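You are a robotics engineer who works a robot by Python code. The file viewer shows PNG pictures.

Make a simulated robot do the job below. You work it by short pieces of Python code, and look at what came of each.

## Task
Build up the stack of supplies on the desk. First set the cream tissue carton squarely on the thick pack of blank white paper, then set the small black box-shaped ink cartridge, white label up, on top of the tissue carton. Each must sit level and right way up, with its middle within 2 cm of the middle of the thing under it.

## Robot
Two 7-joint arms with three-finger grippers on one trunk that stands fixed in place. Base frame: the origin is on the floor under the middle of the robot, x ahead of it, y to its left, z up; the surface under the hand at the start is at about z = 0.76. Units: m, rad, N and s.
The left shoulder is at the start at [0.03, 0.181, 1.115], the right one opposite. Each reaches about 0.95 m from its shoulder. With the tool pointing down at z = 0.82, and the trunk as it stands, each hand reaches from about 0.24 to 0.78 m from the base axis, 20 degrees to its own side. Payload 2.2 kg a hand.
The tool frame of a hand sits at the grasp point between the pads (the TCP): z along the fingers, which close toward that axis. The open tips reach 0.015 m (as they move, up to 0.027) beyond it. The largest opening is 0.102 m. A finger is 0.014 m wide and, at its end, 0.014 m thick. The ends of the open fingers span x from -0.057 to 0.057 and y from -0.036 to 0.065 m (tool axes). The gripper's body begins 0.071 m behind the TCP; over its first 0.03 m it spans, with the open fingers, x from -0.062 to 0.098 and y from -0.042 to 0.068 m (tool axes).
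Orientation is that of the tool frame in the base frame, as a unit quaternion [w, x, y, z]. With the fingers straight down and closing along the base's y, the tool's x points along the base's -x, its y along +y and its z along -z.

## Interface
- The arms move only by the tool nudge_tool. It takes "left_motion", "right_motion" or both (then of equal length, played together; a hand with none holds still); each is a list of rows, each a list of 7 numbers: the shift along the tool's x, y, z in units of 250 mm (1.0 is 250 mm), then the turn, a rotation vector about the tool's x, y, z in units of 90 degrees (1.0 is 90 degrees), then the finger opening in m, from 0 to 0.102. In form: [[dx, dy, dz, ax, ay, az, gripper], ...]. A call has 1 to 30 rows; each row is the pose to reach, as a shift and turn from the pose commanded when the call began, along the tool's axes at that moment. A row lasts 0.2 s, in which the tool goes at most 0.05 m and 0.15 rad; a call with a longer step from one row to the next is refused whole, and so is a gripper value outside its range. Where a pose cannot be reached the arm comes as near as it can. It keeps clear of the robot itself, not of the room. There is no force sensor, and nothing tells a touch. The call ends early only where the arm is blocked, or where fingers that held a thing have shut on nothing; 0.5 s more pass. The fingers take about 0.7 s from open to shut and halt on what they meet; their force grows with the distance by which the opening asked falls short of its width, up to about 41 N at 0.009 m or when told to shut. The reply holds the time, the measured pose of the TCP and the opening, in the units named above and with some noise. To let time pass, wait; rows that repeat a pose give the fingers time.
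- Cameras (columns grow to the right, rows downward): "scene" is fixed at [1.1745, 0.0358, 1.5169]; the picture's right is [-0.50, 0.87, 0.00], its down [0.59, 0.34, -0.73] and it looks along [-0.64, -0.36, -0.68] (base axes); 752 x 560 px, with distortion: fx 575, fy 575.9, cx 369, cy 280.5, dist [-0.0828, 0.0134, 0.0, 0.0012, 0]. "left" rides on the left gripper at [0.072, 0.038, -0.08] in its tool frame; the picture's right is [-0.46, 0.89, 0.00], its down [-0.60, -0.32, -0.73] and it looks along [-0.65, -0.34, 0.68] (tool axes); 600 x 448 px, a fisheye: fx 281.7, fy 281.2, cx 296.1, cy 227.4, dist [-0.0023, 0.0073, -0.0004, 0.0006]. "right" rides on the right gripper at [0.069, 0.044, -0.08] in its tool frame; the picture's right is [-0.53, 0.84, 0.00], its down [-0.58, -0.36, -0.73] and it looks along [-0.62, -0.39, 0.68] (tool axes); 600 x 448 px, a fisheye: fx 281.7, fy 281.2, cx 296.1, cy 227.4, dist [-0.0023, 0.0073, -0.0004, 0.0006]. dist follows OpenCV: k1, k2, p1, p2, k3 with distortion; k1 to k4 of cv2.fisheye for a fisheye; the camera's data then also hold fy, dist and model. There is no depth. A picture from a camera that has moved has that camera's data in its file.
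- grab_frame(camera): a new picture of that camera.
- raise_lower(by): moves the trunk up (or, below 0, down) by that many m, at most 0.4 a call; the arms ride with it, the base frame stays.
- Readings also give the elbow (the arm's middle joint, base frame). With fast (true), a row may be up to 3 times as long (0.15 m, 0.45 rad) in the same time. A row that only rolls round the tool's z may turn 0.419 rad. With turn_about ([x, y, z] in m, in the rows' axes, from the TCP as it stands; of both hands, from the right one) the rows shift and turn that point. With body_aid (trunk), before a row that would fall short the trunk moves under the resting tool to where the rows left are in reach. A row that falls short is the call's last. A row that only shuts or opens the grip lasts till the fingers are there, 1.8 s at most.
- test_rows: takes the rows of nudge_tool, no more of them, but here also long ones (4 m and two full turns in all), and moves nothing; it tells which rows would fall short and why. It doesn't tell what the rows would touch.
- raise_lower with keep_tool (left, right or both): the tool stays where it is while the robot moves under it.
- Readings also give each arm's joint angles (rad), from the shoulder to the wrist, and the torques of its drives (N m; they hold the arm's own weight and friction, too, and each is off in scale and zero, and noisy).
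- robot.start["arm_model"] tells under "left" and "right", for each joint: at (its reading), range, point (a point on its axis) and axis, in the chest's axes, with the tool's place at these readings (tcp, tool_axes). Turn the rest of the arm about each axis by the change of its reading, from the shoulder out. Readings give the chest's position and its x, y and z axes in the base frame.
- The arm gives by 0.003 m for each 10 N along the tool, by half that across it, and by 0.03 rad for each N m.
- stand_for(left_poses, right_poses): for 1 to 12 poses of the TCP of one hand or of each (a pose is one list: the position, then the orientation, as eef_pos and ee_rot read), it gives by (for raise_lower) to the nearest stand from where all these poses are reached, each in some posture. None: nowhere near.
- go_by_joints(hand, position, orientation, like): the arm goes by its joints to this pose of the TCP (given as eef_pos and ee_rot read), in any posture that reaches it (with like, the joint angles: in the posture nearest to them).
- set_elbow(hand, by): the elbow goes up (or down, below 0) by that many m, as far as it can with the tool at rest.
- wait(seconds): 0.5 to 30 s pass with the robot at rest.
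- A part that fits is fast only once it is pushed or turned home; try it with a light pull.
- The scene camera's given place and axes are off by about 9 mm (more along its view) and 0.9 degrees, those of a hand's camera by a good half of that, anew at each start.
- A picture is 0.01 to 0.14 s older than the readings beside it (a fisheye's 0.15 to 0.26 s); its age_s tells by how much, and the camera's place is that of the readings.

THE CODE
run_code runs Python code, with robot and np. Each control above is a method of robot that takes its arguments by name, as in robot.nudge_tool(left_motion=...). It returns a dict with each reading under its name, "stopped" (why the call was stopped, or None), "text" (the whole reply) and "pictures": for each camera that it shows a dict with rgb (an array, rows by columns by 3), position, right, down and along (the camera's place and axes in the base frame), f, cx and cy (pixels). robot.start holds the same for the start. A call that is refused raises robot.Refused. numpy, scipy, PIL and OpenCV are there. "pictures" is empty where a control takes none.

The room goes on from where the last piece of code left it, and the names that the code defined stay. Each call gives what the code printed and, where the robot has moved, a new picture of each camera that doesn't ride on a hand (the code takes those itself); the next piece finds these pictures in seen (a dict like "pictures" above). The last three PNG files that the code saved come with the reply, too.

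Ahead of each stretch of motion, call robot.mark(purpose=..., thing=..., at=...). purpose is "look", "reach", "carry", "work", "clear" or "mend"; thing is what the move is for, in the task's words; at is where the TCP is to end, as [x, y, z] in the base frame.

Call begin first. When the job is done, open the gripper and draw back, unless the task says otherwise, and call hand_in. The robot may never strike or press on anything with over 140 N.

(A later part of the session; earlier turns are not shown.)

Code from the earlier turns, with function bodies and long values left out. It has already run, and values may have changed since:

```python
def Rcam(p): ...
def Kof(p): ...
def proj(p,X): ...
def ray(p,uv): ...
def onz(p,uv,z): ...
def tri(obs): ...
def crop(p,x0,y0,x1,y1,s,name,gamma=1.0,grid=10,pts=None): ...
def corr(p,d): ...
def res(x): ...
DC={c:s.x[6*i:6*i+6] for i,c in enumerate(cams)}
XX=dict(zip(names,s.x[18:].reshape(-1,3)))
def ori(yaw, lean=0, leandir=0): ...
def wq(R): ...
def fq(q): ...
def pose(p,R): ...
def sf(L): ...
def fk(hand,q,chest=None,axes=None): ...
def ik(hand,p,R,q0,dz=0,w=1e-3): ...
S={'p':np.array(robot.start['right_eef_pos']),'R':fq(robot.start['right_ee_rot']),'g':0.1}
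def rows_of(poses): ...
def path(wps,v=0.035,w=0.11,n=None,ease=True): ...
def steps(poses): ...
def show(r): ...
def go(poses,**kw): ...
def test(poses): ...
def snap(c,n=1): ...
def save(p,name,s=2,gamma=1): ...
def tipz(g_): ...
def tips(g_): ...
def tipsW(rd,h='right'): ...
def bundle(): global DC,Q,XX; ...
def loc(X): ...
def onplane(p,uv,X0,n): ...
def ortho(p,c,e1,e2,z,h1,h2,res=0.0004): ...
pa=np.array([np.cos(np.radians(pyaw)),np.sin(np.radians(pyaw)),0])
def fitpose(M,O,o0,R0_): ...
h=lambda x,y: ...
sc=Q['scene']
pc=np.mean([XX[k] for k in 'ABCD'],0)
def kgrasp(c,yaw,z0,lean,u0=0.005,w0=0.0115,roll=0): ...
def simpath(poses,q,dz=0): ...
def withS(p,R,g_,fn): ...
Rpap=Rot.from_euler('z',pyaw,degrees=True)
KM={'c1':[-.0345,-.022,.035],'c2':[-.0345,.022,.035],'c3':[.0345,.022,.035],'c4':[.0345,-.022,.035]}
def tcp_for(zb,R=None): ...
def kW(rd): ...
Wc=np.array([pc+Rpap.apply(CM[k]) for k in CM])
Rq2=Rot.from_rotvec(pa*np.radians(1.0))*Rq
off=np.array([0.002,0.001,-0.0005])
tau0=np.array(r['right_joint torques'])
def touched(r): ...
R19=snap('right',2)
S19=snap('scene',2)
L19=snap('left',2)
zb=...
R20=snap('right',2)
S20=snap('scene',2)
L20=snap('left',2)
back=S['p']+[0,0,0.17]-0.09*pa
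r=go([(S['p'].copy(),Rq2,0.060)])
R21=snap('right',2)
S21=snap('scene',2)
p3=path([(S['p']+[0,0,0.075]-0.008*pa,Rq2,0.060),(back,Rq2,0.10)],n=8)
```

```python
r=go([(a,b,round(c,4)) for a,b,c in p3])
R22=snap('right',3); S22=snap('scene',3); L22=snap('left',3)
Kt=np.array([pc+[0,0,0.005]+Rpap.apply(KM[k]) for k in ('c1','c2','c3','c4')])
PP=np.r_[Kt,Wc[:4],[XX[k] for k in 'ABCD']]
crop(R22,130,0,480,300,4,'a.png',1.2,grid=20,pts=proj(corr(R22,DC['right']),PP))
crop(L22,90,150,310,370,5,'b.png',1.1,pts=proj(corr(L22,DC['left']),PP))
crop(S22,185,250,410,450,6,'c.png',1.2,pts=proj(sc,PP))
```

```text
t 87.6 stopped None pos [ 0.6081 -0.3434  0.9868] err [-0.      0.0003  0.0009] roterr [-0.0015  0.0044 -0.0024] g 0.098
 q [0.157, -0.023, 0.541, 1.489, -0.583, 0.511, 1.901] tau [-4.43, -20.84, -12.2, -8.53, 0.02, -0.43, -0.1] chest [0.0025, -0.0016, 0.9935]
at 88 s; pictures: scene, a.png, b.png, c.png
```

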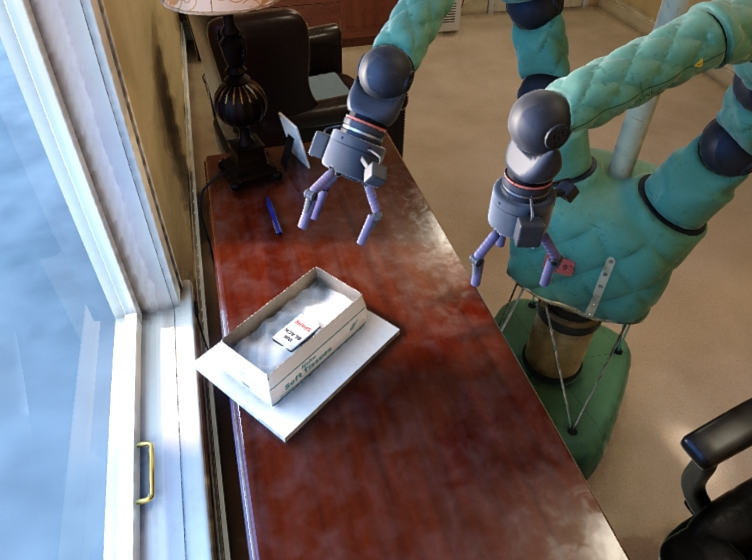

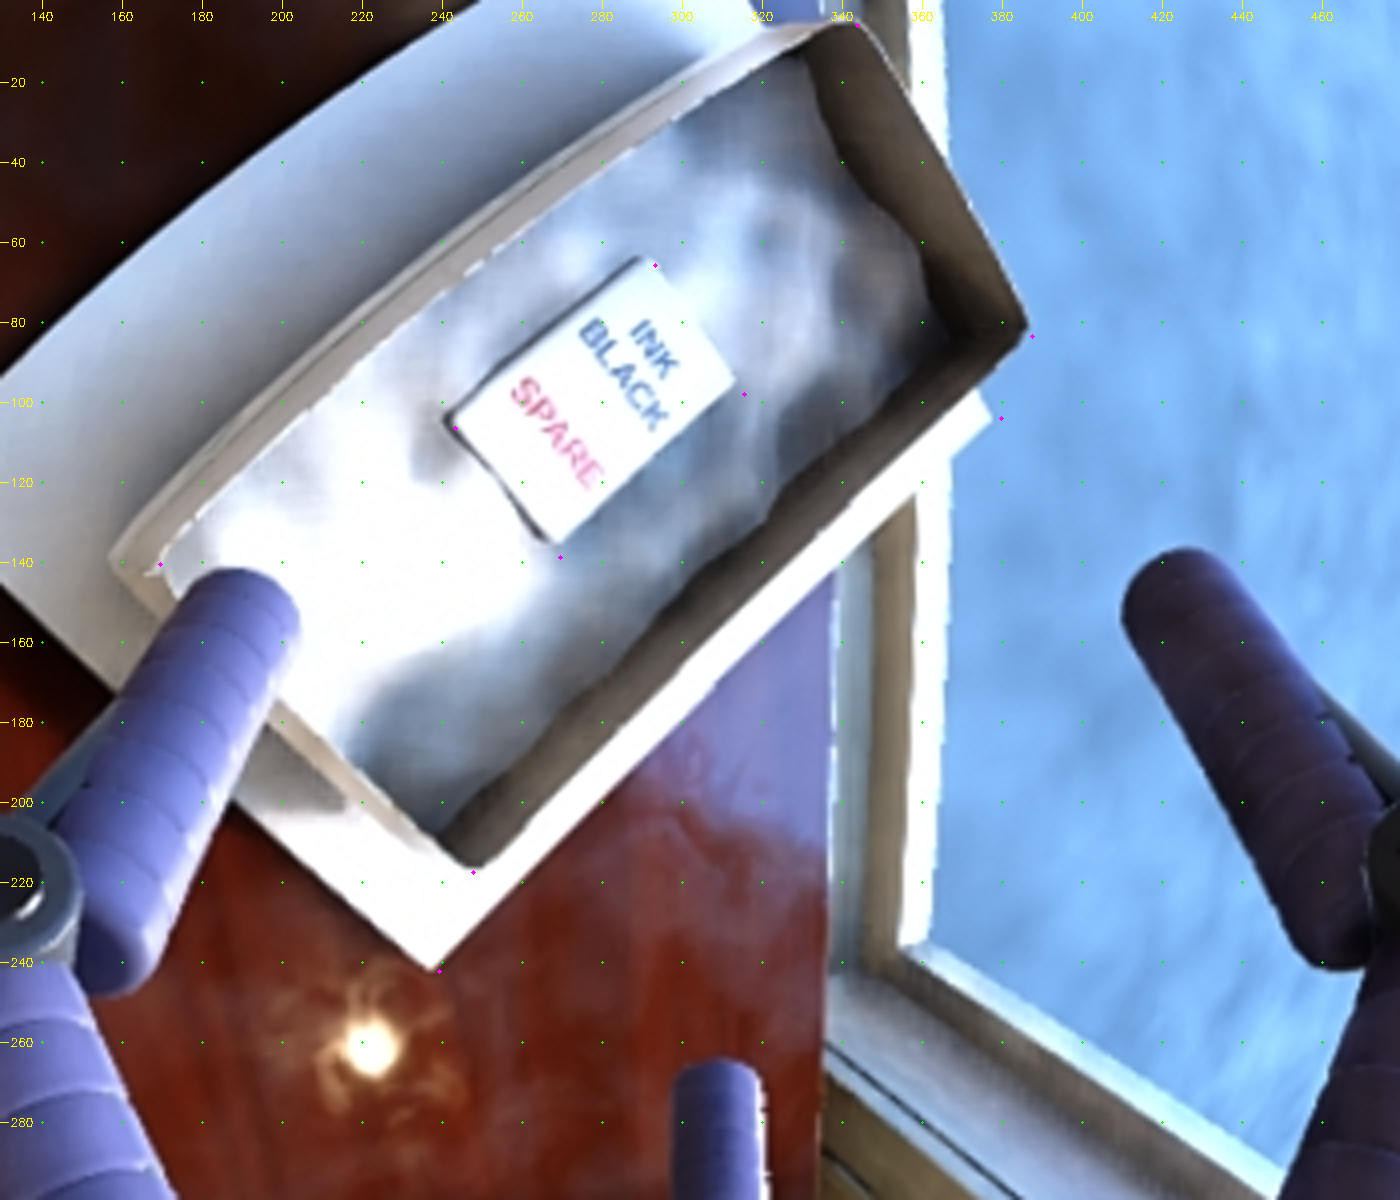

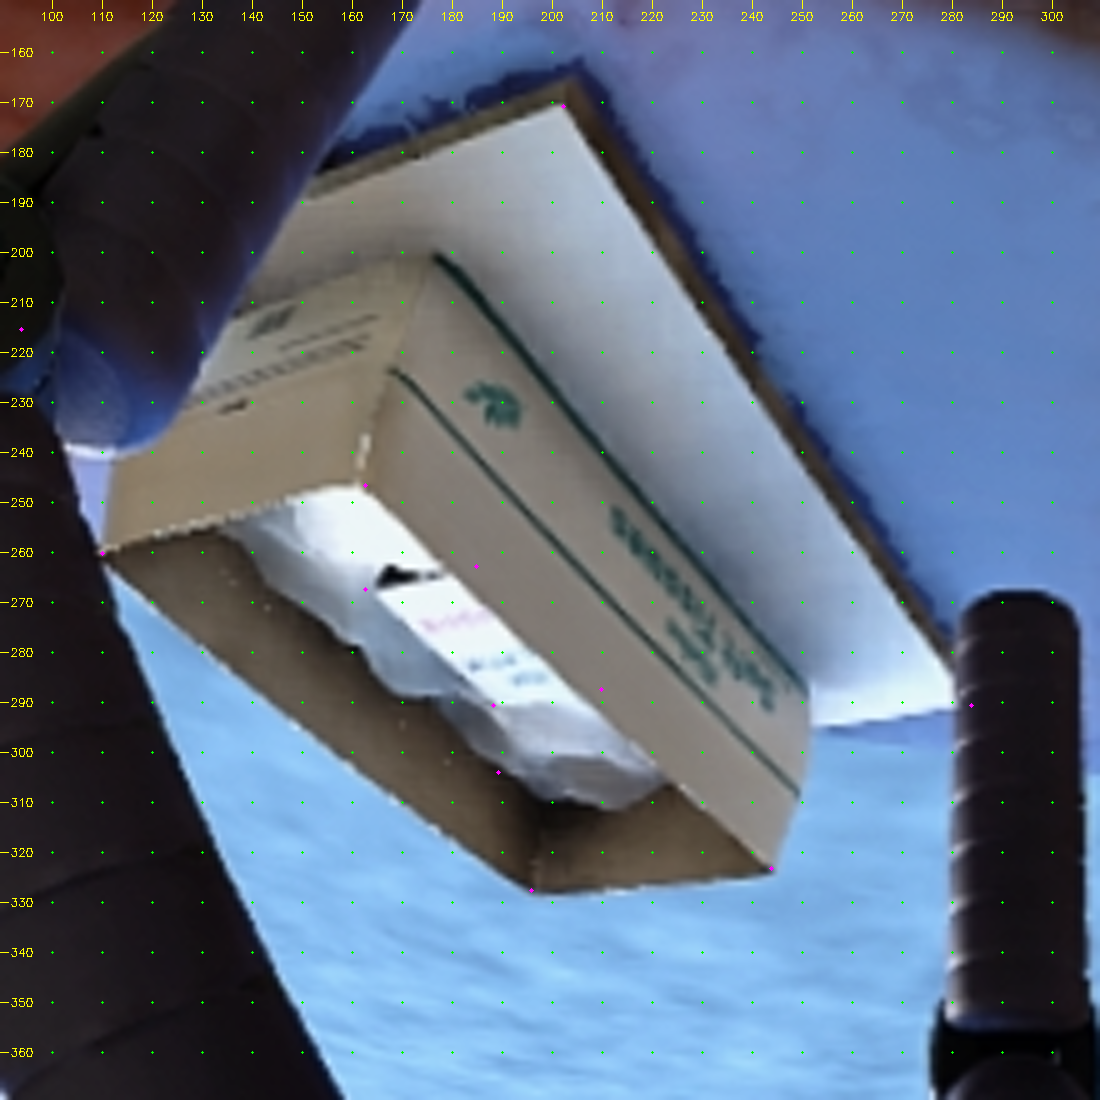

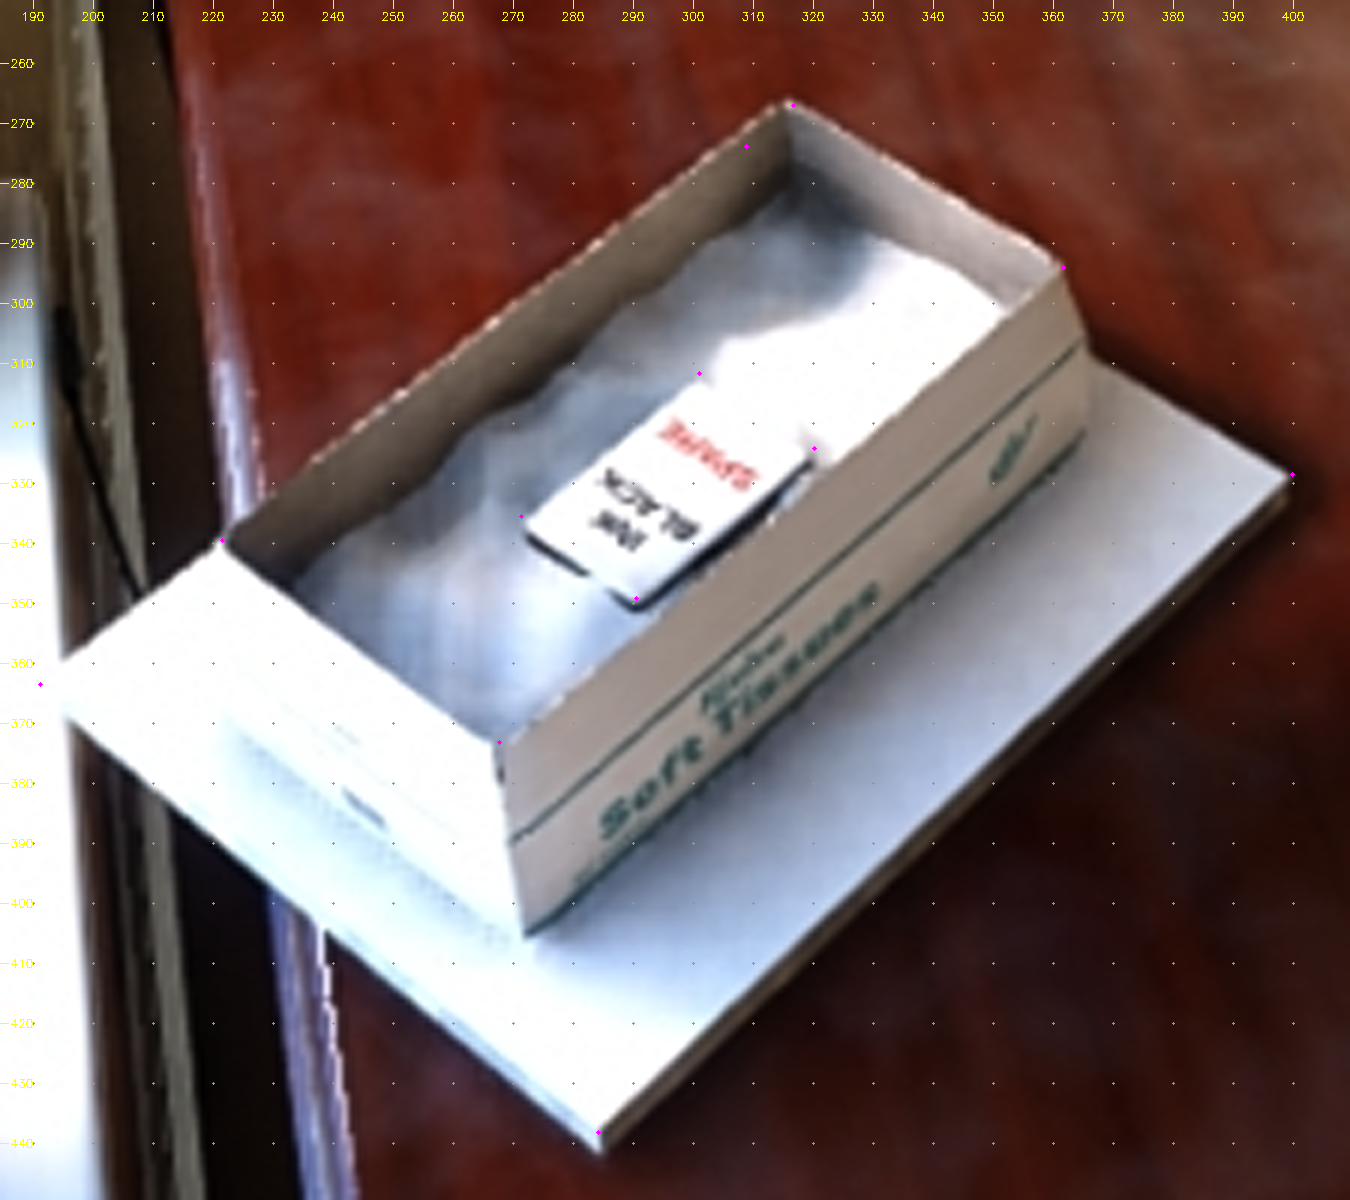

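Request:
hand_in()

```text
Handed in.
```

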